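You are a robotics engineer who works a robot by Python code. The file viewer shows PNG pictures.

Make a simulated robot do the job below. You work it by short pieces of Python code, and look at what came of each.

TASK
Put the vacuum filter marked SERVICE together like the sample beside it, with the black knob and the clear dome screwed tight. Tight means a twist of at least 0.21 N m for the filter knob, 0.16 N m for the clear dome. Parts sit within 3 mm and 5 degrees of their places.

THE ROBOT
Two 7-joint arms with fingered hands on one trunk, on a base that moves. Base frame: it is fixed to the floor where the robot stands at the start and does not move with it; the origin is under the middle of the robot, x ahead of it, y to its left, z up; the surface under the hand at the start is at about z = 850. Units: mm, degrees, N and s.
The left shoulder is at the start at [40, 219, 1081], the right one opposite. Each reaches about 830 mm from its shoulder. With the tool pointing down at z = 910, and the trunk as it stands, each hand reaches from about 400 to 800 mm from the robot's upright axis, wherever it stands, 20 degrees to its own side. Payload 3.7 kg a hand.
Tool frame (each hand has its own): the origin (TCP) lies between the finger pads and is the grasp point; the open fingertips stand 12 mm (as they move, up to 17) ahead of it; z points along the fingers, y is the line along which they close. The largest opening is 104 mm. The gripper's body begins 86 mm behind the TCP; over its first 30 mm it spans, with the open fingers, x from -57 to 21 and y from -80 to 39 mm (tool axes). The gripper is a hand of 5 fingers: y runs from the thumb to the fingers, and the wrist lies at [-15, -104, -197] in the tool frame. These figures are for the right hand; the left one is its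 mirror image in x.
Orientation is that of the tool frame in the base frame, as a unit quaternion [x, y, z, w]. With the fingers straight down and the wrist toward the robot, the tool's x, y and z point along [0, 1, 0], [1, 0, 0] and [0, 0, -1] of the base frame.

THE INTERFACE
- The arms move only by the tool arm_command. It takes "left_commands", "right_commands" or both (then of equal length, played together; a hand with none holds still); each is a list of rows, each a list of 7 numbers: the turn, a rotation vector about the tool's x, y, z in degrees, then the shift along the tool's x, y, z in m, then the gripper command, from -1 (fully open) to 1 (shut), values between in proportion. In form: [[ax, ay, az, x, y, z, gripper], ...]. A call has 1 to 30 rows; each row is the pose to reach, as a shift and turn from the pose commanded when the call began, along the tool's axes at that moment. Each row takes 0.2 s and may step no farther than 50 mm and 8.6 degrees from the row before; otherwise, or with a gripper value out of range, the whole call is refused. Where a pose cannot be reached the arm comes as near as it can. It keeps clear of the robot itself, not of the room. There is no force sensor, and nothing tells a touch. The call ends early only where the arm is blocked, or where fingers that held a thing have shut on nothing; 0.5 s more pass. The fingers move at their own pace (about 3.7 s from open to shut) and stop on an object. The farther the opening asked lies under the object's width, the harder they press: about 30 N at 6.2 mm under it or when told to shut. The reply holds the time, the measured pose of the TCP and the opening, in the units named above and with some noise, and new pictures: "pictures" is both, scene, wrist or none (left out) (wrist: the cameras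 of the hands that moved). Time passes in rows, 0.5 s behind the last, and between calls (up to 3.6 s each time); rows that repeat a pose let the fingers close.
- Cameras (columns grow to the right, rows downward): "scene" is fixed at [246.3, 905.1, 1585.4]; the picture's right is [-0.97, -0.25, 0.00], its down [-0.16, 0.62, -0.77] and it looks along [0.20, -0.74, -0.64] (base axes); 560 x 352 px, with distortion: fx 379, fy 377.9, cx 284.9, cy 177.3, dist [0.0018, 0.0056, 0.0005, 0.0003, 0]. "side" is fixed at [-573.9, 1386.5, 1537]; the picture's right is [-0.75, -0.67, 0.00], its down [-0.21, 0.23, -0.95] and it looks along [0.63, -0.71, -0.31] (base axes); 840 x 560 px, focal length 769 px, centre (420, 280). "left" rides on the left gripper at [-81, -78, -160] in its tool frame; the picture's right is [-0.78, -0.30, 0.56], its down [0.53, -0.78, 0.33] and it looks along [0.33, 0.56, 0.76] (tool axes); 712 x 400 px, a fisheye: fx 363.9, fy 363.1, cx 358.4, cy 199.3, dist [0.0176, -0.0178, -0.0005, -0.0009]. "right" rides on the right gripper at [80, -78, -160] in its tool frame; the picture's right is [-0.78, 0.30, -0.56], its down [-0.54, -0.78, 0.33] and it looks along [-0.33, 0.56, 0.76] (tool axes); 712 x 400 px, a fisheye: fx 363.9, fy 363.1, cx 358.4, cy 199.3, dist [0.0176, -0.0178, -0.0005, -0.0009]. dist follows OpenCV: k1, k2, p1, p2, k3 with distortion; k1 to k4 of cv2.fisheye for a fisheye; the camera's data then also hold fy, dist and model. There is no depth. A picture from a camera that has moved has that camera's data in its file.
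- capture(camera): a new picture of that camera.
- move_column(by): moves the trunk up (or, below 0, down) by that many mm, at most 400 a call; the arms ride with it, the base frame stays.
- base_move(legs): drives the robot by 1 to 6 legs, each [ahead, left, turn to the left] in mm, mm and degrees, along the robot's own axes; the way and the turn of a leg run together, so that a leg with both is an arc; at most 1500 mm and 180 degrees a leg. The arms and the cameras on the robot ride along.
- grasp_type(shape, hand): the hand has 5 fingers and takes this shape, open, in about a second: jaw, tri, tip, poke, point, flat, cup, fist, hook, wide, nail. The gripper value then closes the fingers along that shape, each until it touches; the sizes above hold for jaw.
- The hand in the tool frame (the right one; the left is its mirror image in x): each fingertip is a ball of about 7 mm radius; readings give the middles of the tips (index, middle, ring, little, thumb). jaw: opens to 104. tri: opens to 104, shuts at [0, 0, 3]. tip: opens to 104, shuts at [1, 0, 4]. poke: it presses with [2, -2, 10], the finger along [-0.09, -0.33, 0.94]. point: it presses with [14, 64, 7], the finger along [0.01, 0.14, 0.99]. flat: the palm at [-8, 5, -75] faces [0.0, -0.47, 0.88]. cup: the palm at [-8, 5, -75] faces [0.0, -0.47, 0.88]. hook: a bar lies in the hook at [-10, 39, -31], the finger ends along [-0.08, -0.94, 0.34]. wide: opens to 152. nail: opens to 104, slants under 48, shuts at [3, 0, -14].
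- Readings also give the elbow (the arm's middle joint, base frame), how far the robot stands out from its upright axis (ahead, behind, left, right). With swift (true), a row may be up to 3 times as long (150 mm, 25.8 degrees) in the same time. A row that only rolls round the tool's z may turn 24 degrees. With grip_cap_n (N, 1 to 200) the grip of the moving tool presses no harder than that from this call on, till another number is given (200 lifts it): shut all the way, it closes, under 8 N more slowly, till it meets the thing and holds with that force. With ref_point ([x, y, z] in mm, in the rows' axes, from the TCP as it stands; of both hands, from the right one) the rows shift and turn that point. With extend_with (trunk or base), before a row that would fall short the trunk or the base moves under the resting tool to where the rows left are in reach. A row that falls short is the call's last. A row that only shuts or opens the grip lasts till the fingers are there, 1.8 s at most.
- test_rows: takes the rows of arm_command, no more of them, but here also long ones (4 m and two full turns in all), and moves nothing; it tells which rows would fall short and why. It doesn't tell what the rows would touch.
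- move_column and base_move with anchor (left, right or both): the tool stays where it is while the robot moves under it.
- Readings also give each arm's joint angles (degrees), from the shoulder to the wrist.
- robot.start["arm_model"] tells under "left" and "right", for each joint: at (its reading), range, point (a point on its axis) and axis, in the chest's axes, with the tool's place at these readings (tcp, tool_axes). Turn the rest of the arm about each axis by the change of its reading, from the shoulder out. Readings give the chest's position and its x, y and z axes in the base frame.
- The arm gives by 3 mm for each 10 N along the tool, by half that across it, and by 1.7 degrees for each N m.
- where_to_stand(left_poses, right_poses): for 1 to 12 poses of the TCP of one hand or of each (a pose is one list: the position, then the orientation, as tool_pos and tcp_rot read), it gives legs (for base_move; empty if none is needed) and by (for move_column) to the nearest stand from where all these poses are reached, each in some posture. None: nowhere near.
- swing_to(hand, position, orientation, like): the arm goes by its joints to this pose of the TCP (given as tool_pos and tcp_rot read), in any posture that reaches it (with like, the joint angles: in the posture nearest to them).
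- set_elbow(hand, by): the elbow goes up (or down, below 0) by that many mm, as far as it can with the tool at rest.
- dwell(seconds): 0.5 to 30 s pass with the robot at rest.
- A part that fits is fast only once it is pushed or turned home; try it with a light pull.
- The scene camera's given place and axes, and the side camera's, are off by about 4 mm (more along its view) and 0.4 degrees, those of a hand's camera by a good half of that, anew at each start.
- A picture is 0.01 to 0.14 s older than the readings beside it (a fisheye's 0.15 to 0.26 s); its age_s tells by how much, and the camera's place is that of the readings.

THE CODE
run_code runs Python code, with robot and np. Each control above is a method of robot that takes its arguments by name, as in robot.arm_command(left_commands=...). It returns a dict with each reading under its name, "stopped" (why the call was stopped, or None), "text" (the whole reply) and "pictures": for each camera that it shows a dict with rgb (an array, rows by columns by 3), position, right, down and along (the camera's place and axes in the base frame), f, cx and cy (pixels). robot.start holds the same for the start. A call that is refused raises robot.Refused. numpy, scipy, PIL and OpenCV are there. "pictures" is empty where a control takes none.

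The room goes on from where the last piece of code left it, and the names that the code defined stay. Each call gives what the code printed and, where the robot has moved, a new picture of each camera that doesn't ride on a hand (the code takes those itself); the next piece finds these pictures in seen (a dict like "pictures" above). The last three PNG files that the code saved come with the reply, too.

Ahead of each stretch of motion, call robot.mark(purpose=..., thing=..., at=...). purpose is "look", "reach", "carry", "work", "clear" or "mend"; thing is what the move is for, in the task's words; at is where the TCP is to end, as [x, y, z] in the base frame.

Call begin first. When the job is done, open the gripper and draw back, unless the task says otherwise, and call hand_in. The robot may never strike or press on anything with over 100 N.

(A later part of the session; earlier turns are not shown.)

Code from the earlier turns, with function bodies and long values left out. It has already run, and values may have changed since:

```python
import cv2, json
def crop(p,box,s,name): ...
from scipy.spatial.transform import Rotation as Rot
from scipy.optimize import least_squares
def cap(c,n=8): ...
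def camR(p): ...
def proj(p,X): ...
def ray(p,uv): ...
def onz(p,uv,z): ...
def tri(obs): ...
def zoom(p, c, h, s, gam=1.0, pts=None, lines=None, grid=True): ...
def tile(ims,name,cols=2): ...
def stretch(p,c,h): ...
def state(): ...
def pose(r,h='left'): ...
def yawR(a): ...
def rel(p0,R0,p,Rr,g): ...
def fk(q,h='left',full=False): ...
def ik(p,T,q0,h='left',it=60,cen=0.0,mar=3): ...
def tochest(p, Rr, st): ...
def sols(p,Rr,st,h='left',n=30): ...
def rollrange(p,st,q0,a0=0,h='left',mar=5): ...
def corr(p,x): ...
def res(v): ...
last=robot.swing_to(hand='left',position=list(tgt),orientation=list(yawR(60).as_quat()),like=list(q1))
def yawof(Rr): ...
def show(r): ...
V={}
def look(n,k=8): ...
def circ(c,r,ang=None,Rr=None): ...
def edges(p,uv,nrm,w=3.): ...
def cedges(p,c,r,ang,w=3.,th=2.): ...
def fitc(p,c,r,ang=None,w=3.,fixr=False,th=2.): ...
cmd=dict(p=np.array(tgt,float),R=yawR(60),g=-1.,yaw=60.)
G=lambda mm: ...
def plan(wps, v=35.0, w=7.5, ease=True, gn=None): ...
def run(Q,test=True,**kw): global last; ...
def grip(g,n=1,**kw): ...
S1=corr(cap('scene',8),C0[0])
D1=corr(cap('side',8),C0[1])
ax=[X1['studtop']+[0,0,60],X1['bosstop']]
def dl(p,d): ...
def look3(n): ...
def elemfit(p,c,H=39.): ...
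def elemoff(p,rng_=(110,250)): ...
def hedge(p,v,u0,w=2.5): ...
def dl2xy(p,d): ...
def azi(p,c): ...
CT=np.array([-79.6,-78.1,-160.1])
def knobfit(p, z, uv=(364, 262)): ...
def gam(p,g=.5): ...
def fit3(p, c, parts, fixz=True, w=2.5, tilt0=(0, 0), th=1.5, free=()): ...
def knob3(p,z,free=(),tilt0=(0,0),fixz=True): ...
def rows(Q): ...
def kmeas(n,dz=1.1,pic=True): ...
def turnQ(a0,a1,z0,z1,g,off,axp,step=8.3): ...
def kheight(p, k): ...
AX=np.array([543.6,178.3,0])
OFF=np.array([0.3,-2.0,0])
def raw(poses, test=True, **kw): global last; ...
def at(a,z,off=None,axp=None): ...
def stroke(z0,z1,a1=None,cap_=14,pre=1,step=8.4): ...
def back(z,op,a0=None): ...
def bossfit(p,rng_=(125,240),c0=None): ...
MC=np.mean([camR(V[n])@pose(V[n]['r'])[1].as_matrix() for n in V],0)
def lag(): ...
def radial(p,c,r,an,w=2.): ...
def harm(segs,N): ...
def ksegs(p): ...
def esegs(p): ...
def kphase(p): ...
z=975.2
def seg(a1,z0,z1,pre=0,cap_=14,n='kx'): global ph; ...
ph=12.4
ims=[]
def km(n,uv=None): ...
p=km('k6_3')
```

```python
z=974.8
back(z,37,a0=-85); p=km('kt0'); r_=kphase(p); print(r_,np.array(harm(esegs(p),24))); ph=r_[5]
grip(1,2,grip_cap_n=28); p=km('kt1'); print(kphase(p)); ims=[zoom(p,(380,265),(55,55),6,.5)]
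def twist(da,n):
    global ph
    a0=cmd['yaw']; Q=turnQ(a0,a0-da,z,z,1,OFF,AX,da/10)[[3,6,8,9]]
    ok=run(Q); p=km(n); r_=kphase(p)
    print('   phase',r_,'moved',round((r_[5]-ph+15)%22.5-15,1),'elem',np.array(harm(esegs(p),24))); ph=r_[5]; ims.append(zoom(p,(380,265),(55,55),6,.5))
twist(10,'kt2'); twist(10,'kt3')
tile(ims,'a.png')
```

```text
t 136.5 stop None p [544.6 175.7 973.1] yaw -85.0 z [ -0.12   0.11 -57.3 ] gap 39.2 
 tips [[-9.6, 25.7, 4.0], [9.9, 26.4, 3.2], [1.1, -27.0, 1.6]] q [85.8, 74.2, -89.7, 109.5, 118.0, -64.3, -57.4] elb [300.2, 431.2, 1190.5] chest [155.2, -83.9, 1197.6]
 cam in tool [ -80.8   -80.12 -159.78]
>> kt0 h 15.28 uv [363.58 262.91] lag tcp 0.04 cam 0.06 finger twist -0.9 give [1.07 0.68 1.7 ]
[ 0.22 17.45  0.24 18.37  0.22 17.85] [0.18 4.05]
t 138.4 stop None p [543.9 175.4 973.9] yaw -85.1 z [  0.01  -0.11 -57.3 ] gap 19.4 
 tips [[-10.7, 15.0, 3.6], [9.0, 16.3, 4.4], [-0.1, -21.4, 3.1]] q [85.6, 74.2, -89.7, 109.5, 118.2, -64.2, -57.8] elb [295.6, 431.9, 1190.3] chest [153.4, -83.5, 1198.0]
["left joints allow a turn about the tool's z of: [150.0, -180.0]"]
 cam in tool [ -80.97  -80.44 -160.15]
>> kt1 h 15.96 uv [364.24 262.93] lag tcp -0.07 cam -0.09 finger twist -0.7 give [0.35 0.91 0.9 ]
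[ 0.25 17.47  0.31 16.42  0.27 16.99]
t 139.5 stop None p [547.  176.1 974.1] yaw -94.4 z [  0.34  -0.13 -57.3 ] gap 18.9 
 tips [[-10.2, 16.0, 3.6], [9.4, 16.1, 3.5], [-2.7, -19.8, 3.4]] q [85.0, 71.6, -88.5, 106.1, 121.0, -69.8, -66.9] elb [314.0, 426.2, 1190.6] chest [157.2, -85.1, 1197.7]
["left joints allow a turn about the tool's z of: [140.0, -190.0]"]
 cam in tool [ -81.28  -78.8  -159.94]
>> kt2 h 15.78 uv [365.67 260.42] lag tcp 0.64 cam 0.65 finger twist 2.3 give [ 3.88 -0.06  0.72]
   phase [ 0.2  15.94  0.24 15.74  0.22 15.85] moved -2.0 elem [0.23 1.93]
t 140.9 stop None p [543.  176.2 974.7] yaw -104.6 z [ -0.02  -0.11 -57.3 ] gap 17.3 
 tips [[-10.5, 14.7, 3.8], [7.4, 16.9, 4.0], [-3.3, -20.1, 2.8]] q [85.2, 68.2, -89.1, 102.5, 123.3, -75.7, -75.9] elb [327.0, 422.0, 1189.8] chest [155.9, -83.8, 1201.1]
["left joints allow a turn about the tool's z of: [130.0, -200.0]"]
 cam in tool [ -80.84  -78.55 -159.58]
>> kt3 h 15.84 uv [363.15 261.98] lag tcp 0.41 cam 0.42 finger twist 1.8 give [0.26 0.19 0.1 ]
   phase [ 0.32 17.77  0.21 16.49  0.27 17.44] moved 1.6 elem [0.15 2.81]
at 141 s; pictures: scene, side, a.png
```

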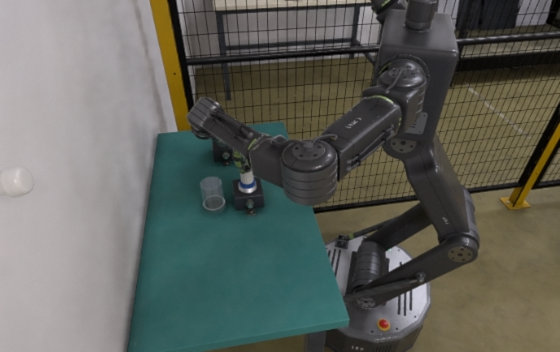

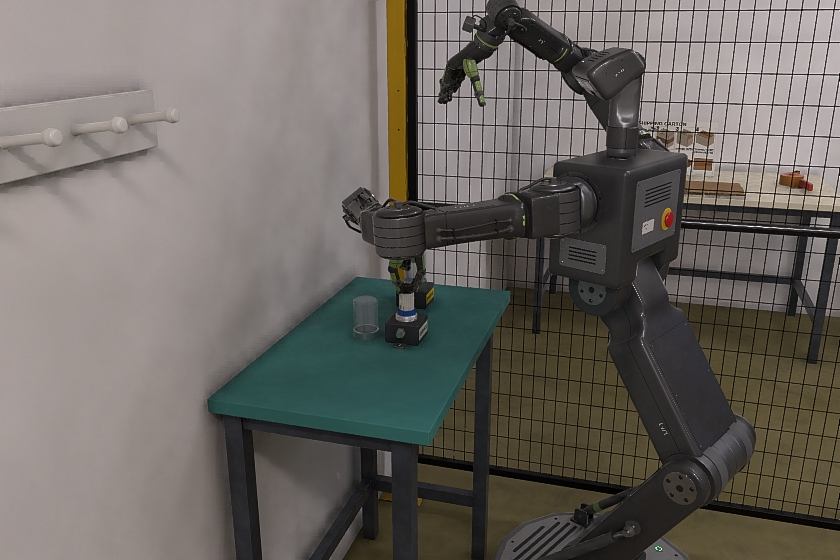

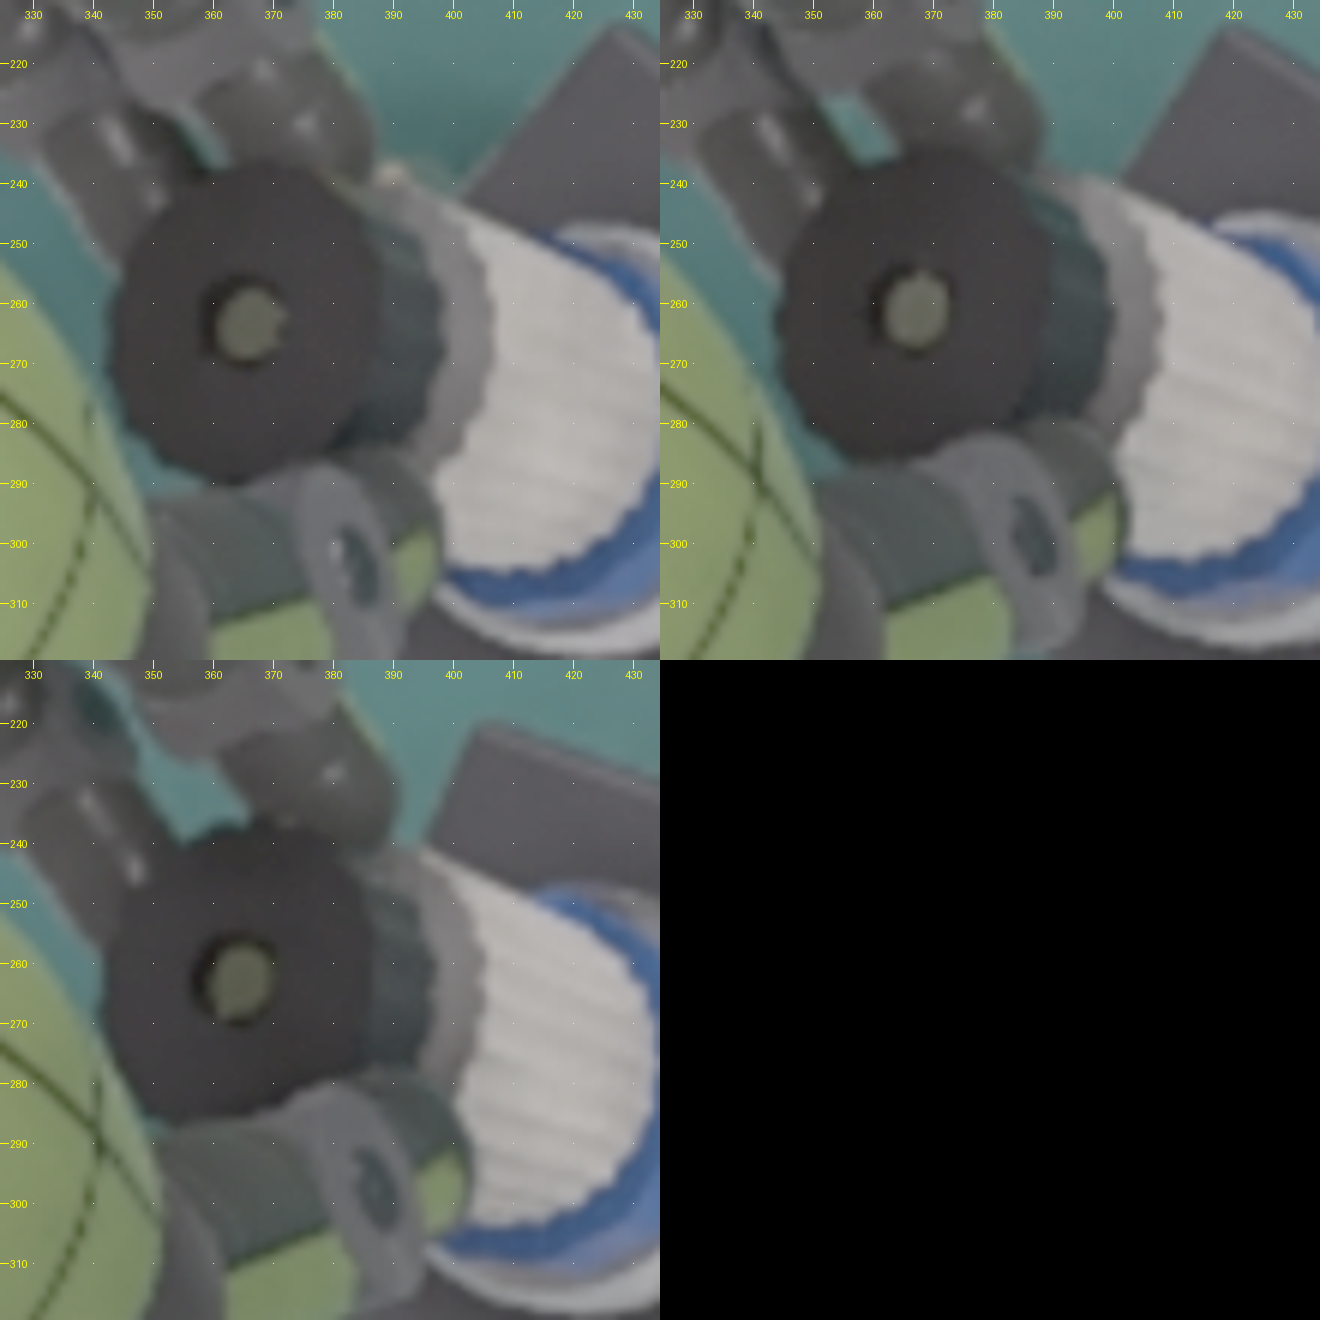

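```python
ims=[]
twist(7,'kt4')
robot.mark(purpose='clear',thing='black filter knob',at=[544,177,1005])
grip(G(50)); p=km('kt5'); print(kphase(p)); ims.append(zoom(p,(380,265),(55,55),6,.5))
tile(ims,'a.png')
Dq,Sq=V['kb5']['D'],V['kb5']['S']
tile([zoom(p['D'],(390,300),(55,55),6,.7),zoom(p['S'],(225,180),(55,55),6,.7)],'b.png')
```

```text
t 141.9 stop None p [541.8 176.3 975.2] yaw -111.1 z [ -0.29  -0.3  -57.3 ] gap 17.5 
 tips [[-8.9, 12.7, 3.8], [7.4, 16.9, 4.0], [-3.3, -20.3, 3.2]] q [84.7, 66.1, -88.5, 100.1, 124.2, -80.0, -81.2] elb [336.5, 414.2, 1188.2] chest [154.2, -83.4, 1200.6]
["left joints allow a turn about the tool's z of: [120.0, -210.0]"]
 cam in tool [ -82.73  -79.42 -160.  ]
>> kt4 h 15.62 uv [360.73 265.46] lag tcp 0.91 cam 0.89 finger twist 2.5 give [-0.63  0.52 -0.39]
   phase [ 0.1  15.93  0.19 14.68  0.13 15.17] moved -2.3 elem [0.12 4.87]
t 143.3 stop None p [543.3 176.2 975.5] yaw -112.1 z [ -0.38  -0.16 -57.3 ] gap 50.4 
 tips [[-9.0, 31.7, 3.8], [8.5, 32.2, 4.4], [-1.1, -33.4, 2.9]] q [84.9, 65.7, -88.5, 99.8, 124.1, -80.6, -81.9] elb [342.4, 411.3, 1186.8] chest [155.2, -84.9, 1200.8]
["left joints allow a turn about the tool's z of: [120.0, -210.0]"]
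 cam in tool [ -81.71  -78.33 -158.18]
>> kt5 h 15.45 uv [363.92 263.39] lag tcp -0.15 cam -0.10 finger twist 0.9 give [ 0.81  0.06 -0.7 ]
[ 0.22 15.98  0.19 16.38  0.21 16.12]
at 143 s; pictures: scene, side, a.png, b.png
```

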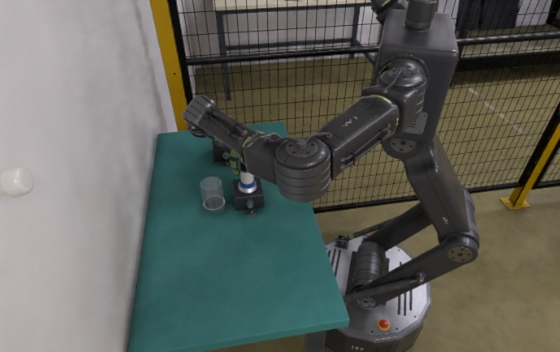

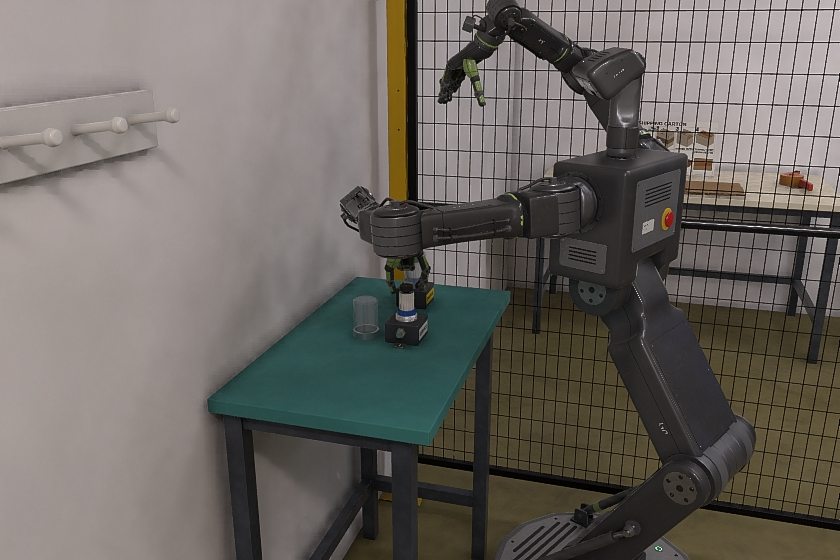

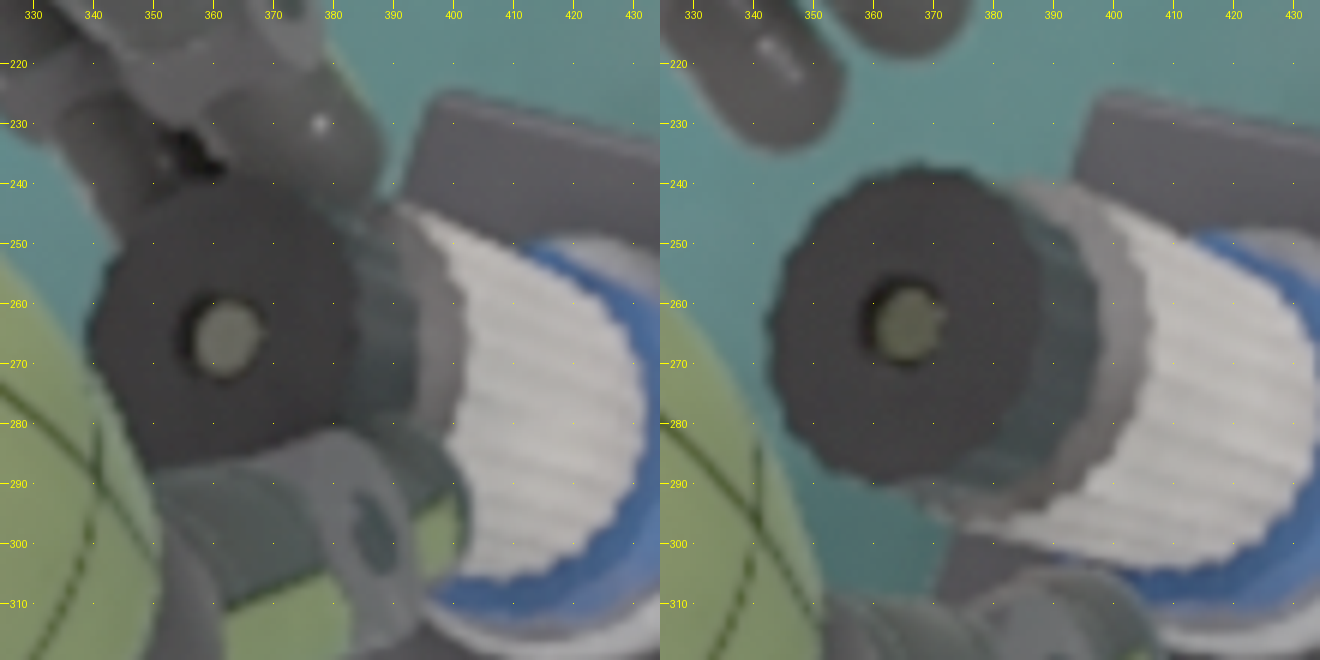

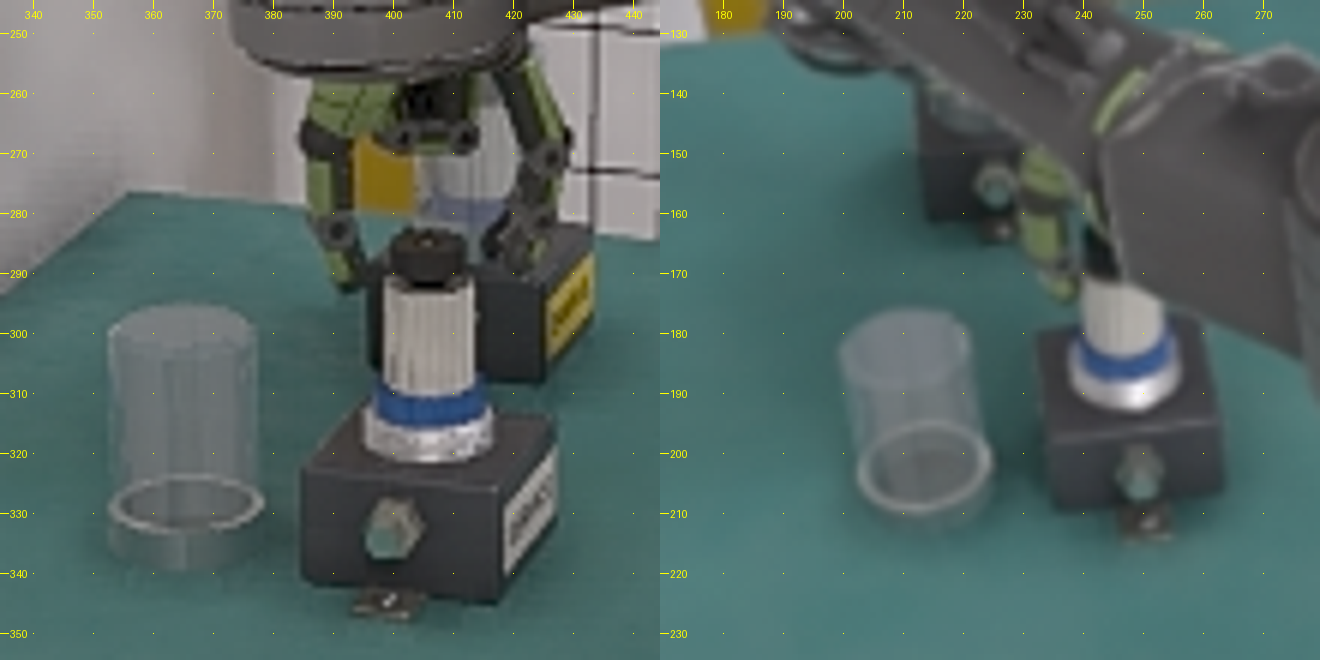

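```python
for n in ['s4','e7']:
    q=V[n]; az=azi(q,(627,229)); a=fitc(q,(627,228,864),29,ang=az+np.r_[-30:130:4,200:270:4],w=2.5); print(n,a[0],a[1],a[3])
robot.mark(purpose='reach',thing='clear dome',at=[627,229,926])
Q=plan([((544,177,1002),-104,G(60)),((590,205,1008),-62,G(74)),((622,226,995),-26,G(74)),((627.5,229,968),-15,G(74))],v=22,w=7.6)
print(len(Q)); run(Q)
p=look3('d0')
tile([zoom(p,(410,275),(110,80),6,.7)],'a.png',1)
```

```text
s4 [625.42 225.91 864.  ] 28.568837434545767 0.7531319878407897
e7 [628.58 228.59 864.  ] 30.201918217834187 0.6127940119330904
14
t 146.7 stop None p [628.2 229.5 966.2] yaw -14.8 z [  0.19  -0.44 -57.3 ] gap 73.0 
 tips [[-9.1, 43.3, 3.9], [9.4, 44.2, 4.1], [-0.8, -45.0, 2.6]] q [86.0, 76.1, -92.5, 114.7, 68.1, -51.1, 31.3] elb [289.7, 436.0, 1192.4] chest [154.9, -83.9, 1201.8]
["left joints allow a turn about the tool's z of: [190.0, -140.0]"]
 cam in tool [ -80.14  -78.61 -160.59]
at 147 s; pictures: scene, side, a.png
```

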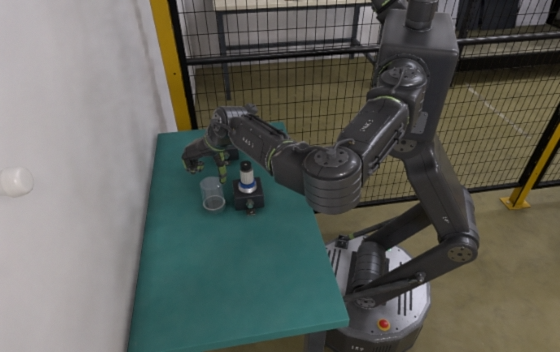

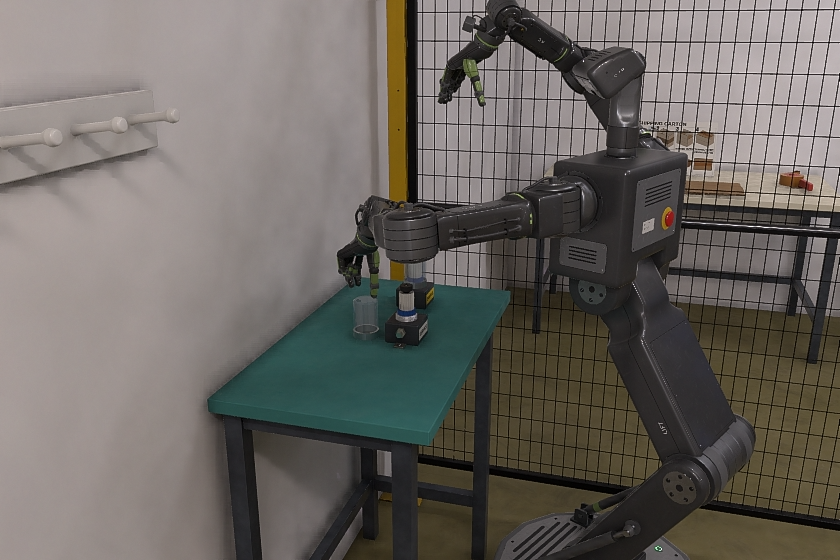

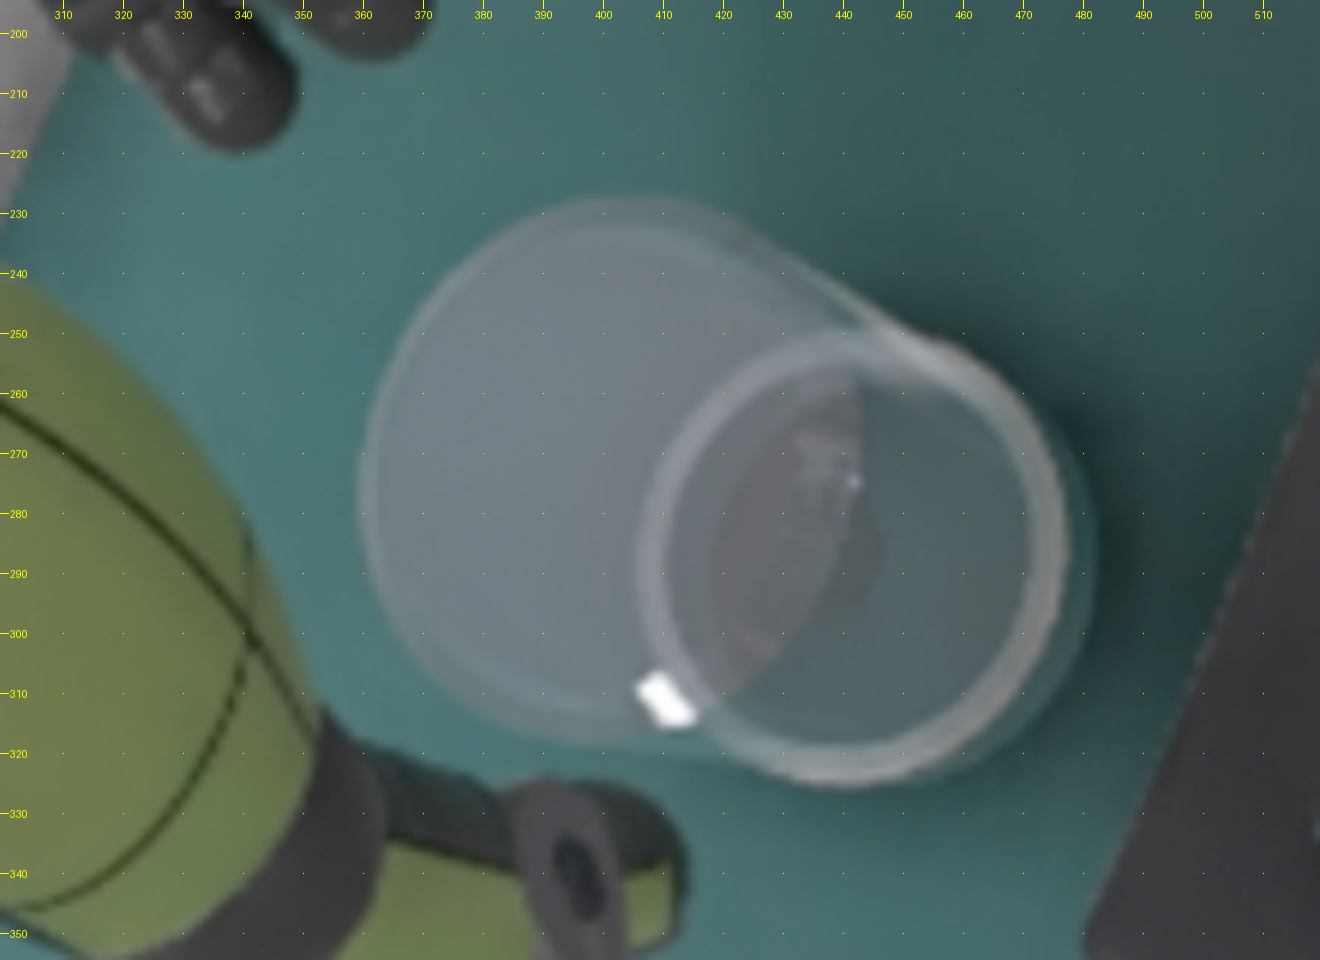

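```python
p=V['d0']; t,Rr=pose(last); tc=p['position']-Rr.apply(CT); az=azi(p,(627,229))
def c3(p,uvs,z):
    X=np.array([onz(p,u,z)[:2] for u in uvs]); s=least_squares(lambda v:np.linalg.norm(X-v[:2],axis=1)-v[2],np.r_[X.mean(0),28]); return np.r_[s.x[:2],z],s.x[2]
c_,r_=c3(p,[(405,290),(440,325.5),(477.5,285),(440,250)],865); co=fitc(p,c_,r_,w=1.5); print('collar out',co[0],co[1],co[3])
c_,r_=c3(p,[(410.5,290),(440,318.5),(471.3,285),(440,256.5)],865); ci=fitc(p,c_,r_,w=1.5); print('collar in',ci[0],ci[1],ci[3])
c_,r_=c3(p,[(359,277),(404,227.3),(400,318.5),(443,270)],937); tp=fitc(p,c_,r_,w=1.5,ang=az+np.r_[-100:100:4]); print('top',tp[0],tp[1],tp[3])
print('tcp',tc)
```

```text
collar out [628.14 226.3  865.  ] 29.708277785806555 0.16962700295911687
collar in [628.28 226.38 865.  ] 25.26053107775597 0.14968177536706354
top [626.63 225.68 937.  ] 27.87505371192959 0.1041779709948421
tcp [627.56 229.11 966.69]
at 147 s; pictures: none, as the robot has not moved
```

```python
Q=plan([((627,227,927),-15,G(68))],v=12); Q=np.vstack([Q,[627,227,926,-15,G(68)]])
run(Q)
def dome(p,ztop,g0,tilt0=(0,0),pr=True):
    az=azi(p,g0)
    tp=fitc(p,np.r_[g0[:2],ztop],28.2,w=4,ang=az+np.r_[-100:30:3,150:260:3],fixr=True,th=1)
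    return tp
p=look3('d1'); t,Rr=pose(last); tc=p['position']-Rr.apply(CT); print(tc)
c=np.array([627.8,226.3,865])
tile([zoom(p,(390,265),(90,70),7,.7,lines=[proj(p,circ(c,29.7)),proj(p,circ(c+[0,0,70],28.2))])],'a.png',1)
```

```text
t 148.0 stop None p [628.1 226.7 925.3] yaw -14.9 z [  0.02   0.16 -57.3 ] gap 67.3 
 tips [[-9.3, 41.5, 4.2], [9.1, 41.5, 3.7], [-0.1, -42.2, 2.9]] q [80.7, 74.7, -94.4, 113.3, 61.7, -46.2, 34.7] elb [297.3, 434.8, 1183.3] chest [154.9, -84.0, 1201.8]
["left joints allow a turn about the tool's z of: [190.0, -140.0]"]
 cam in tool [ -79.29  -79.46 -160.69]
[626.86 227.35 925.9 ]
at 148 s; pictures: scene, side, a.png
```

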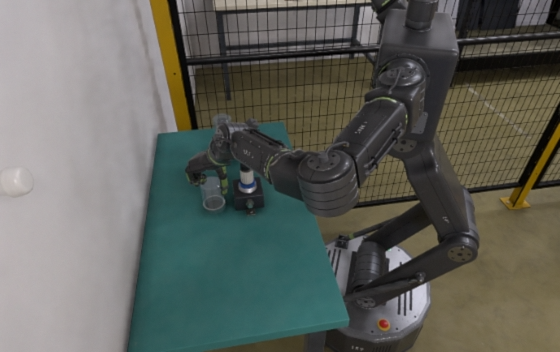

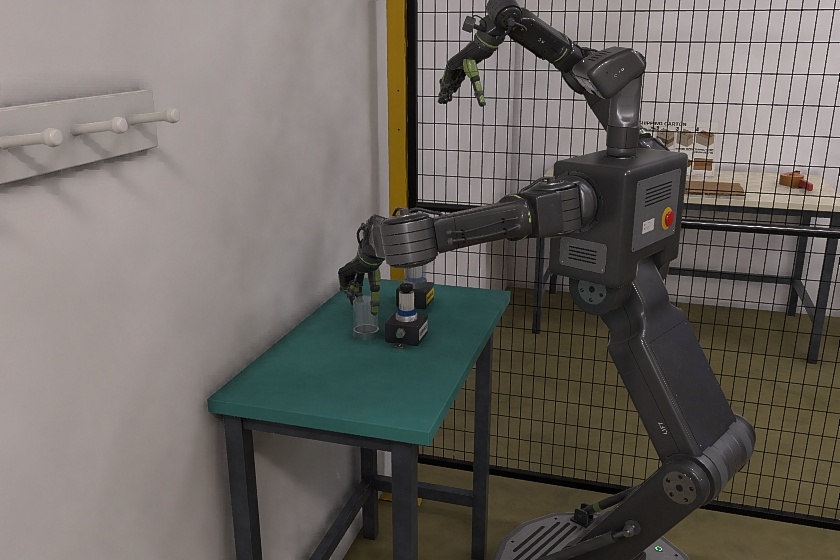

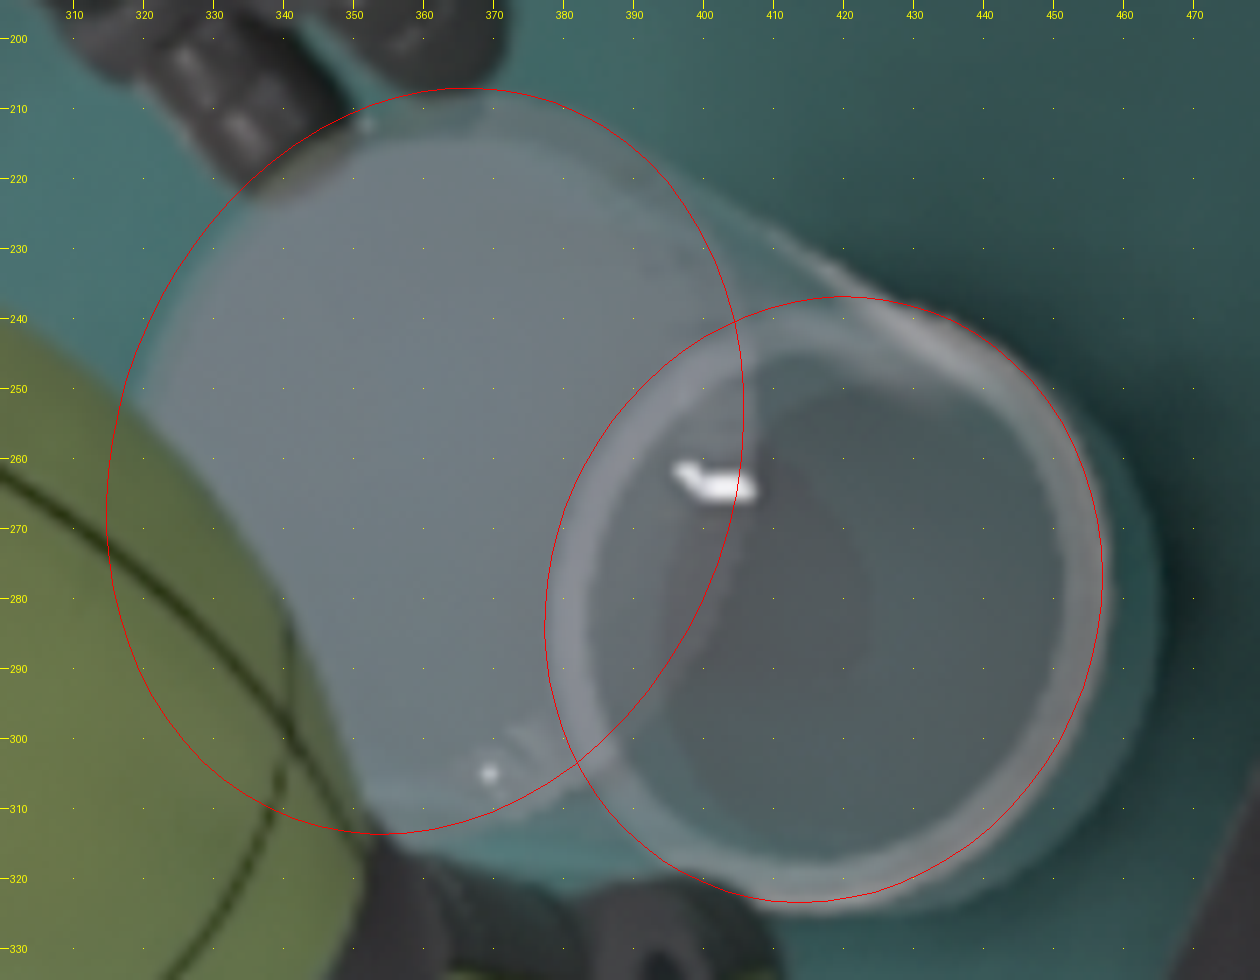

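```python
def domefit(p,zc,c0,w=3):
    az=azi(p,c0)
    co=fitc(p,np.r_[c0[:2],zc],29.7,w=w,ang=az+np.r_[-80:60:3,115:260:3],th=1)
    ci=fitc(p,co[0],25.25,w=1.5,ang=az+np.r_[-80:260:3],th=1)
    cc=(co[0]+ci[0])/2
    tp=fitc(p,cc+[0,0,69.5],28.2,w=w,ang=az+np.r_[-110:5:3,150:200:3],th=.7)
    print(' collar',co[0],round(co[1],2),round(co[3],2),ci[0],round(ci[1],2),round(ci[3],2),'top',tp[0],round(tp[1],2),round(tp[3],2),'top-collar',dl(p,tp[0]-cc))
    return cc,tp[0],np.vstack([co[2],ci[2],tp[2]])
cc1,tp1,e=domefit(V['d1'],865,(627.3,226.2),2)
grip(1,2,grip_cap_n=12)
p=look3('d2'); cc2,tp2,e=domefit(p,865,cc1,2.5)
tile([zoom(p,(390,265),(90,70),7,.7,pts=e)],'a.png',1)
```

```text
collar [626.71 226.1  865.  ] 29.68 0.12 [626.76 226.26 865.  ] 25.29 0.11 top [626.77 225.84 934.5 ] 28.18 0.18 top-collar [-0.15 -0.29]
t 149.9 stop None p [628.2 226.8 925.4] yaw -14.9 z [  0.02   0.16 -57.3 ] gap 48.9 
 tips [[-9.0, 32.3, 4.4], [8.7, 31.3, 4.1], [0.1, -33.7, 2.6]] q [80.7, 74.7, -94.4, 113.3, 61.7, -46.2, 34.6] elb [297.3, 434.8, 1183.3] chest [155.1, -84.0, 1201.8]
["left joints allow a turn about the tool's z of: [190.0, -140.0]"]
 cam in tool [ -79.23  -79.27 -160.69]
 collar [628.24 225.21 865.  ] 29.83 0.13 [628.33 225.31 865.  ] 25.4 0.12 top [627.93 225.21 934.5 ] 28.52 0.16 top-collar [-0.33  0.15]
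at 150 s; pictures: scene, side, a.png
```

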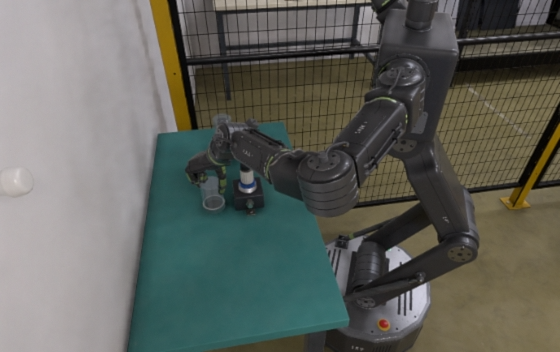

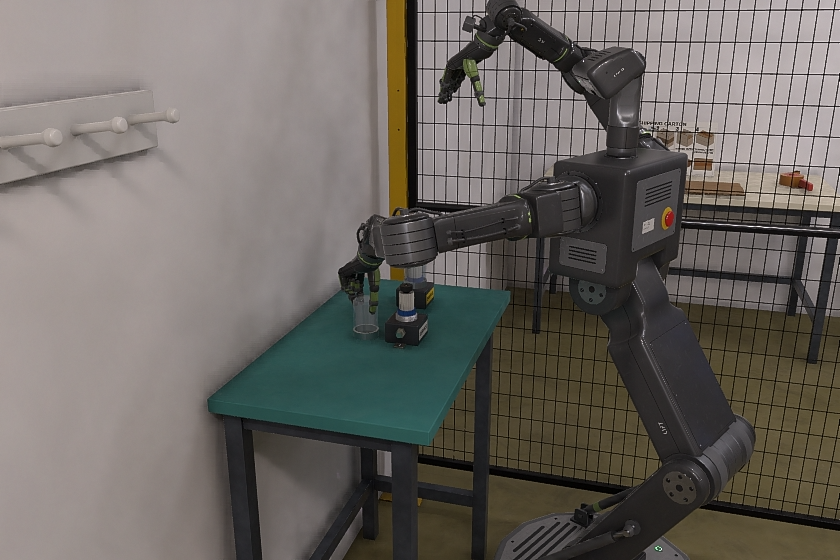

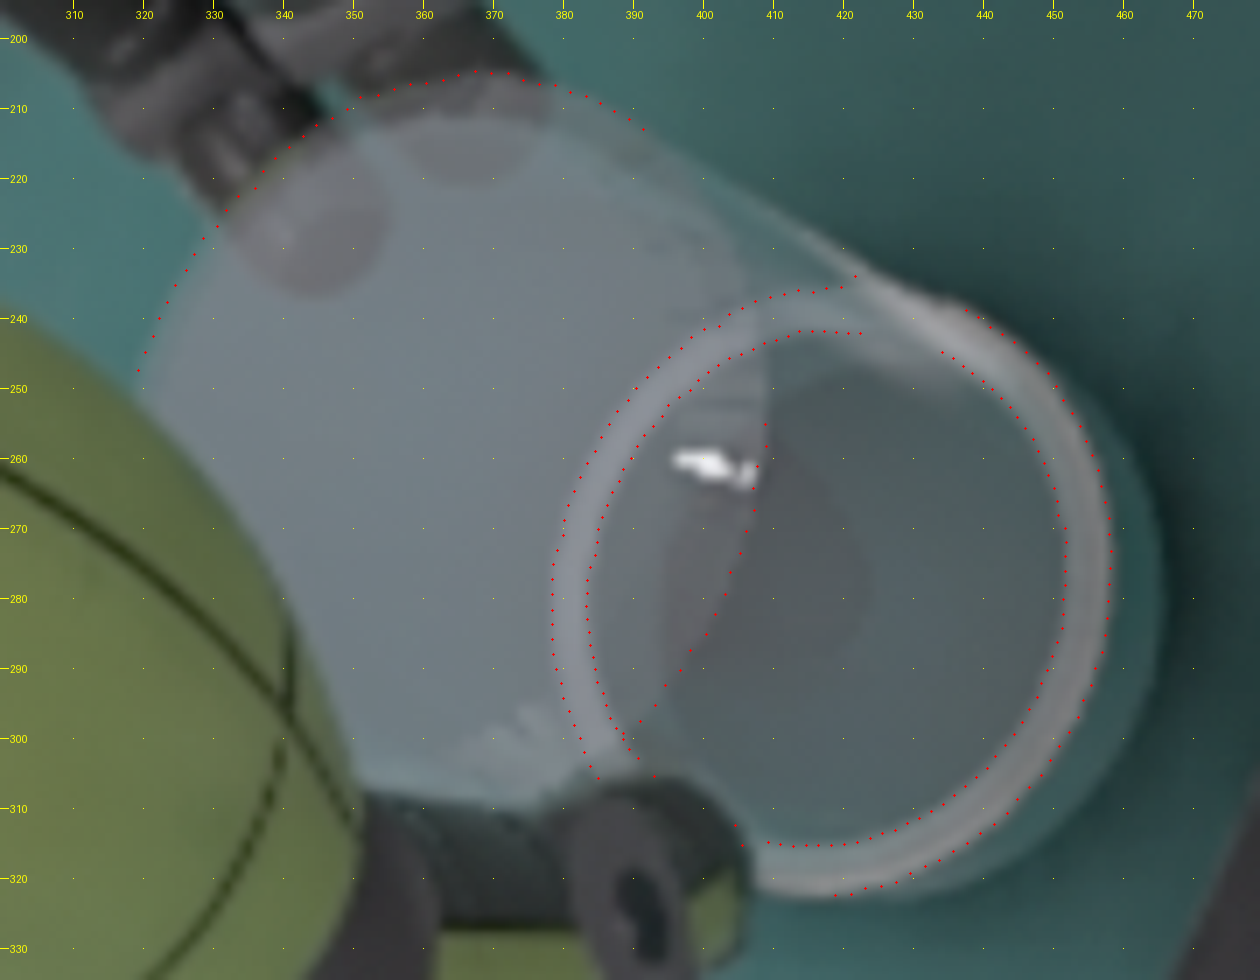

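```python
robot.mark(purpose='carry',thing='clear dome onto the SERVICE filter',at=[545,178,980])
t,Rr=pose(V['d2']['r']); HD=(V['d2']['position']-Rr.apply(CT))[2]-865; print(HD)
Q=plan([((626,226.5,975),-15,1),((610,217,1062),-13,1),((570,193,1078),-10,1),((545,178,1066),-8,1)],v=24); Q=np.vstack([Q,[545,178,1064,-8,1]])
run(Q)
def dmeas(n,uv=(418.6,279),w=4):
    p=look3(n); t,Rr=pose(last); tc=p['position']-Rr.apply(CT); zc=tc[2]-HD
    cc,tp,e=domefit(p,zc,onz(p,uv,zc),w); p['cc']=cc; p['tp']=tp
    bo=bossfit(p,(110,250)); print(' boss',bo[0],round(bo[3],2),'collar-boss',dl(p,cc-bo[0]),'top-boss',dl(p,tp-bo[0]),'uv',proj(p,cc)[0],'cmd',cmd['p'])
    tile([zoom(p,(405,270),(95,70),7,.7,pts=np.vstack([e,bo[2]]))],'a.png',1)
    return p
p=dmeas('d3')
tile([zoom(p['S'],(245,163),34,10,.7,lines=[proj(S1,ax)]),zoom(p['D'],(405,292),34,10,.7,lines=[proj(D1,ax)])],'b.png')
```

```text
60.99522773842057
t 152.4 stop None p [ 546.   176.6 1063.1] yaw -8.1 z [  0.01   0.16 -57.3 ] gap 49.3 
 tips [[-9.0, 32.3, 4.4], [8.7, 31.3, 4.1], [0.1, -33.7, 2.6]] q [97.7, 78.6, -83.8, 136.2, 72.1, -74.9, 52.0] elb [273.4, 439.4, 1216.4] chest [155.9, -83.4, 1201.8]
["left joints allow a turn about the tool's z of: [220.0, -130.0]"]
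 cam in tool [ -79.31  -78.46 -160.31]
 collar [ 545.9   173.67 1002.31] 27.68 0.36 [ 547.81  175.07 1002.31] 25.55 0.22 top [ 547.26  175.52 1071.81] 28.82 0.2 top-collar [1.03 0.65]
 boss [545.27 177.04 897.  ] 0.13 collar-boss [-0.42 -3.08] top-boss [ 0.61 -2.43] uv [417.99 278.31] cmd [ 545.  178. 1064.]
at 152 s; pictures: scene, side, a.png, b.png
```

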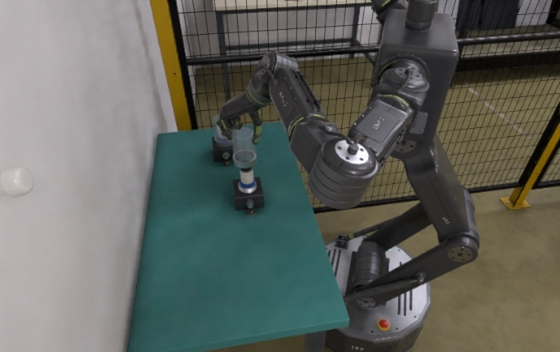

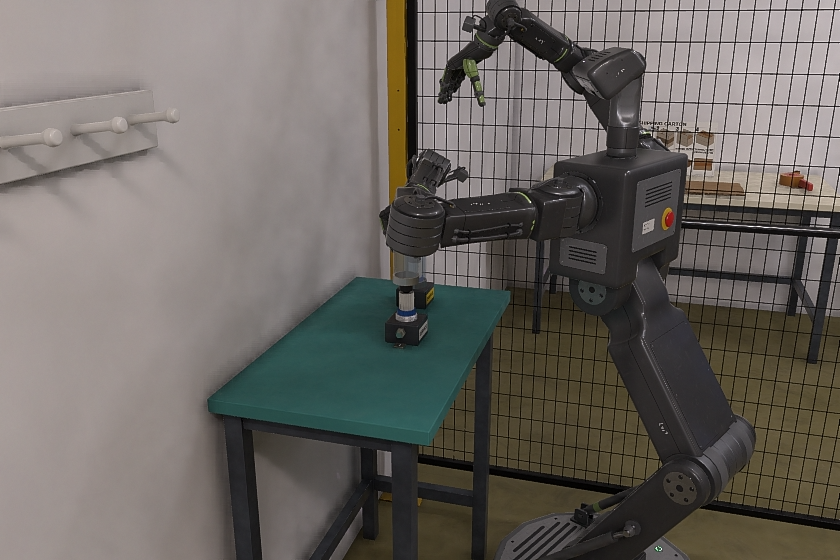

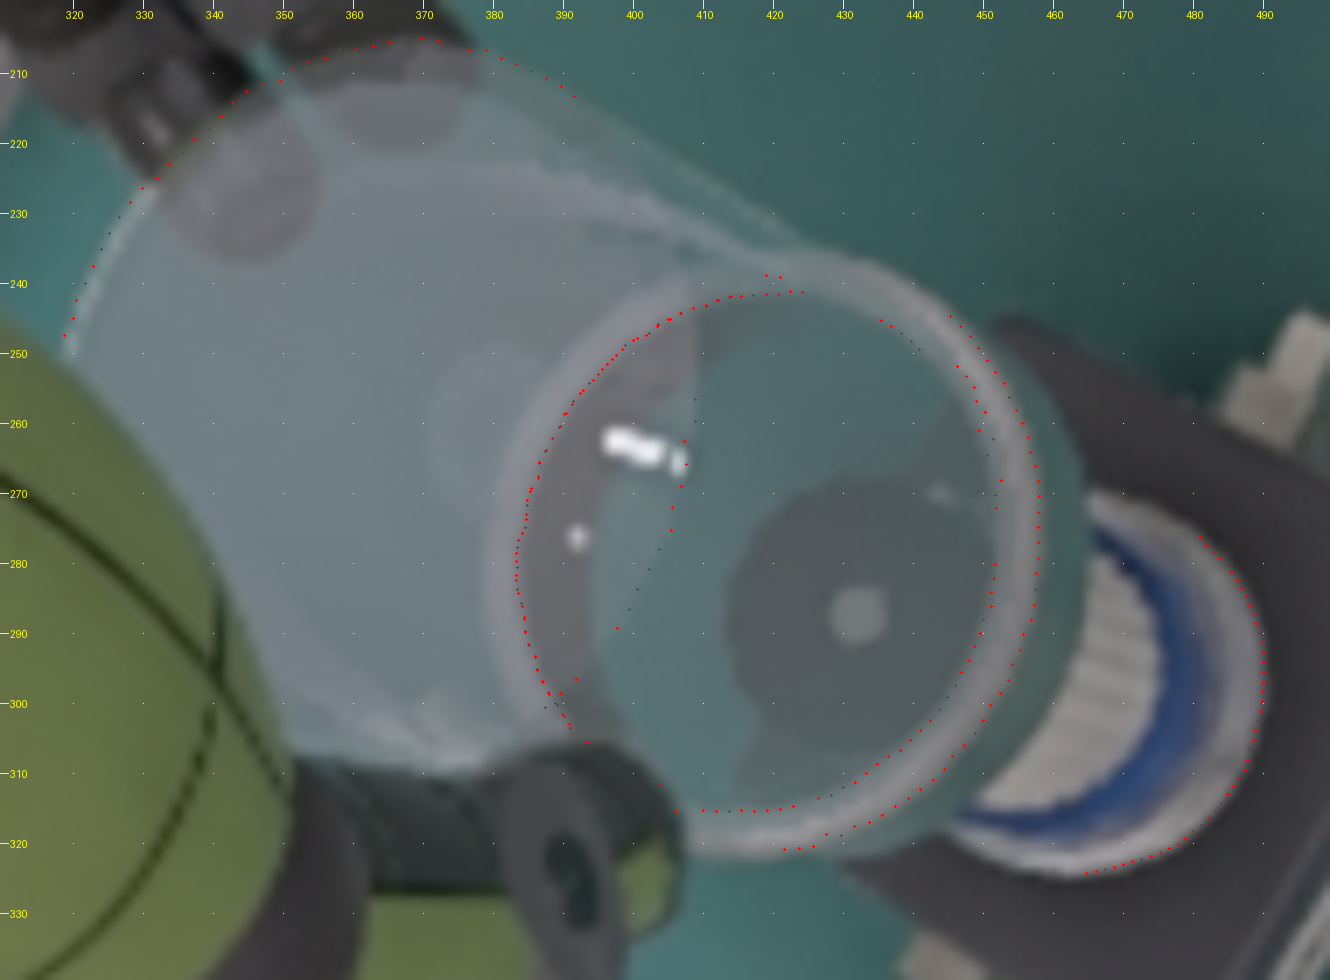

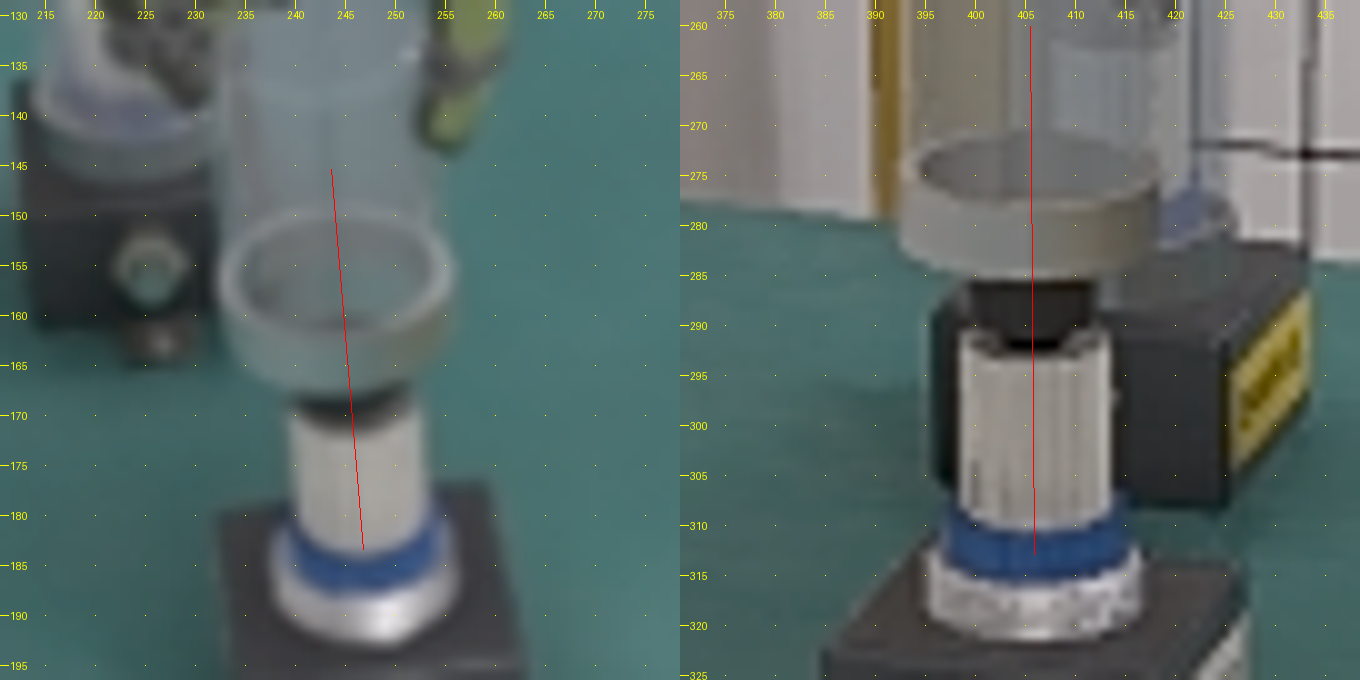

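```python
p=V['d3']; s_=onz(p,(432.2,287.4),975.5); print('stud-boss',dl(p,s_-np.array([545.27,177.04,897])),'collar-stud',dl(p,np.array([547.81,175.07,0])-s_))
tg=cmd['p']+dl2xy(p,(-0.7,2.7))
Q=plan([(np.r_[tg[:2],1045],-6,1),(np.r_[tg[:2],992],0,1)],v=11); Q=np.vstack([Q,np.r_[tg[:2],991,0,1]])
run(Q)
def dmeas(n,uv=(418.4,279),pic=True):
    p=look3(n); t,Rr=pose(last); tc=p['position']-Rr.apply(CT); zc=tc[2]-HD; c0=onz(p,uv,zc); az=azi(p,c0)
    ci=fitc(p,c0,25.4,w=2.2,ang=az+np.r_[-80:260:3],th=1); cc=ci[0]
    tp=fitc(p,cc+[0,0,69.5],28.5,w=2.5,ang=az+np.r_[-110:5:3,150:200:3],th=.7)
    print(' collar',cc,round(ci[1],2),round(ci[3],2),'uv',proj(p,cc)[0],'top',round(tp[1],2),round(tp[3],2),'top-collar',dl(p,tp[0]-cc),'give',Rr.inv().apply(t-cmd['p']),'lag %.2f'%lag(),'cmd',cmd['p']); p['cc']=cc; p['tp']=tp[0]
    if pic:
        tile([zoom(p,(400,270),(95,70),7,.7,pts=np.vstack([ci[2],tp[2]]))],'a.png',1)
        tile([zoom(p['S'],(246,180),24,14,.7,lines=[proj(S1,ax)]),zoom(p['D'],(405,304),24,14,.7,lines=[proj(D1,ax)])],'b.png')
    return p
p=dmeas('d4')
```

```text
stud-boss [-0.44 -0.17] collar-stud [ 1.19 -2.96]
t 154.3 stop None p [542.4 180.6 991.5] yaw 0.2 z [ -0.16  -0.16 -57.3 ] gap 49.3 
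 tips [[-9.0, 32.3, 4.4], [8.7, 31.3, 4.1], [0.1, -33.7, 2.6]] q [91.4, 78.2, -94.5, 139.1, 54.1, -71.1, 67.5] elb [275.5, 437.0, 1203.7] chest [155.8, -83.4, 1201.6]
["left joints allow a turn about the tool's z of: [230.0, -100.0]"]
 cam in tool [ -78.73  -77.27 -159.46]
 collar [544.9  179.39 929.86] 25.31 0.26 uv [416.36 277.88] top 28.28 0.21 top-collar [-0.18  0.21] give [ 0.93 -0.37 -0.5 ] lag 0.16 cmd [542.77 179.67 991.  ]
at 154 s; pictures: scene, side, a.png, b.png
```

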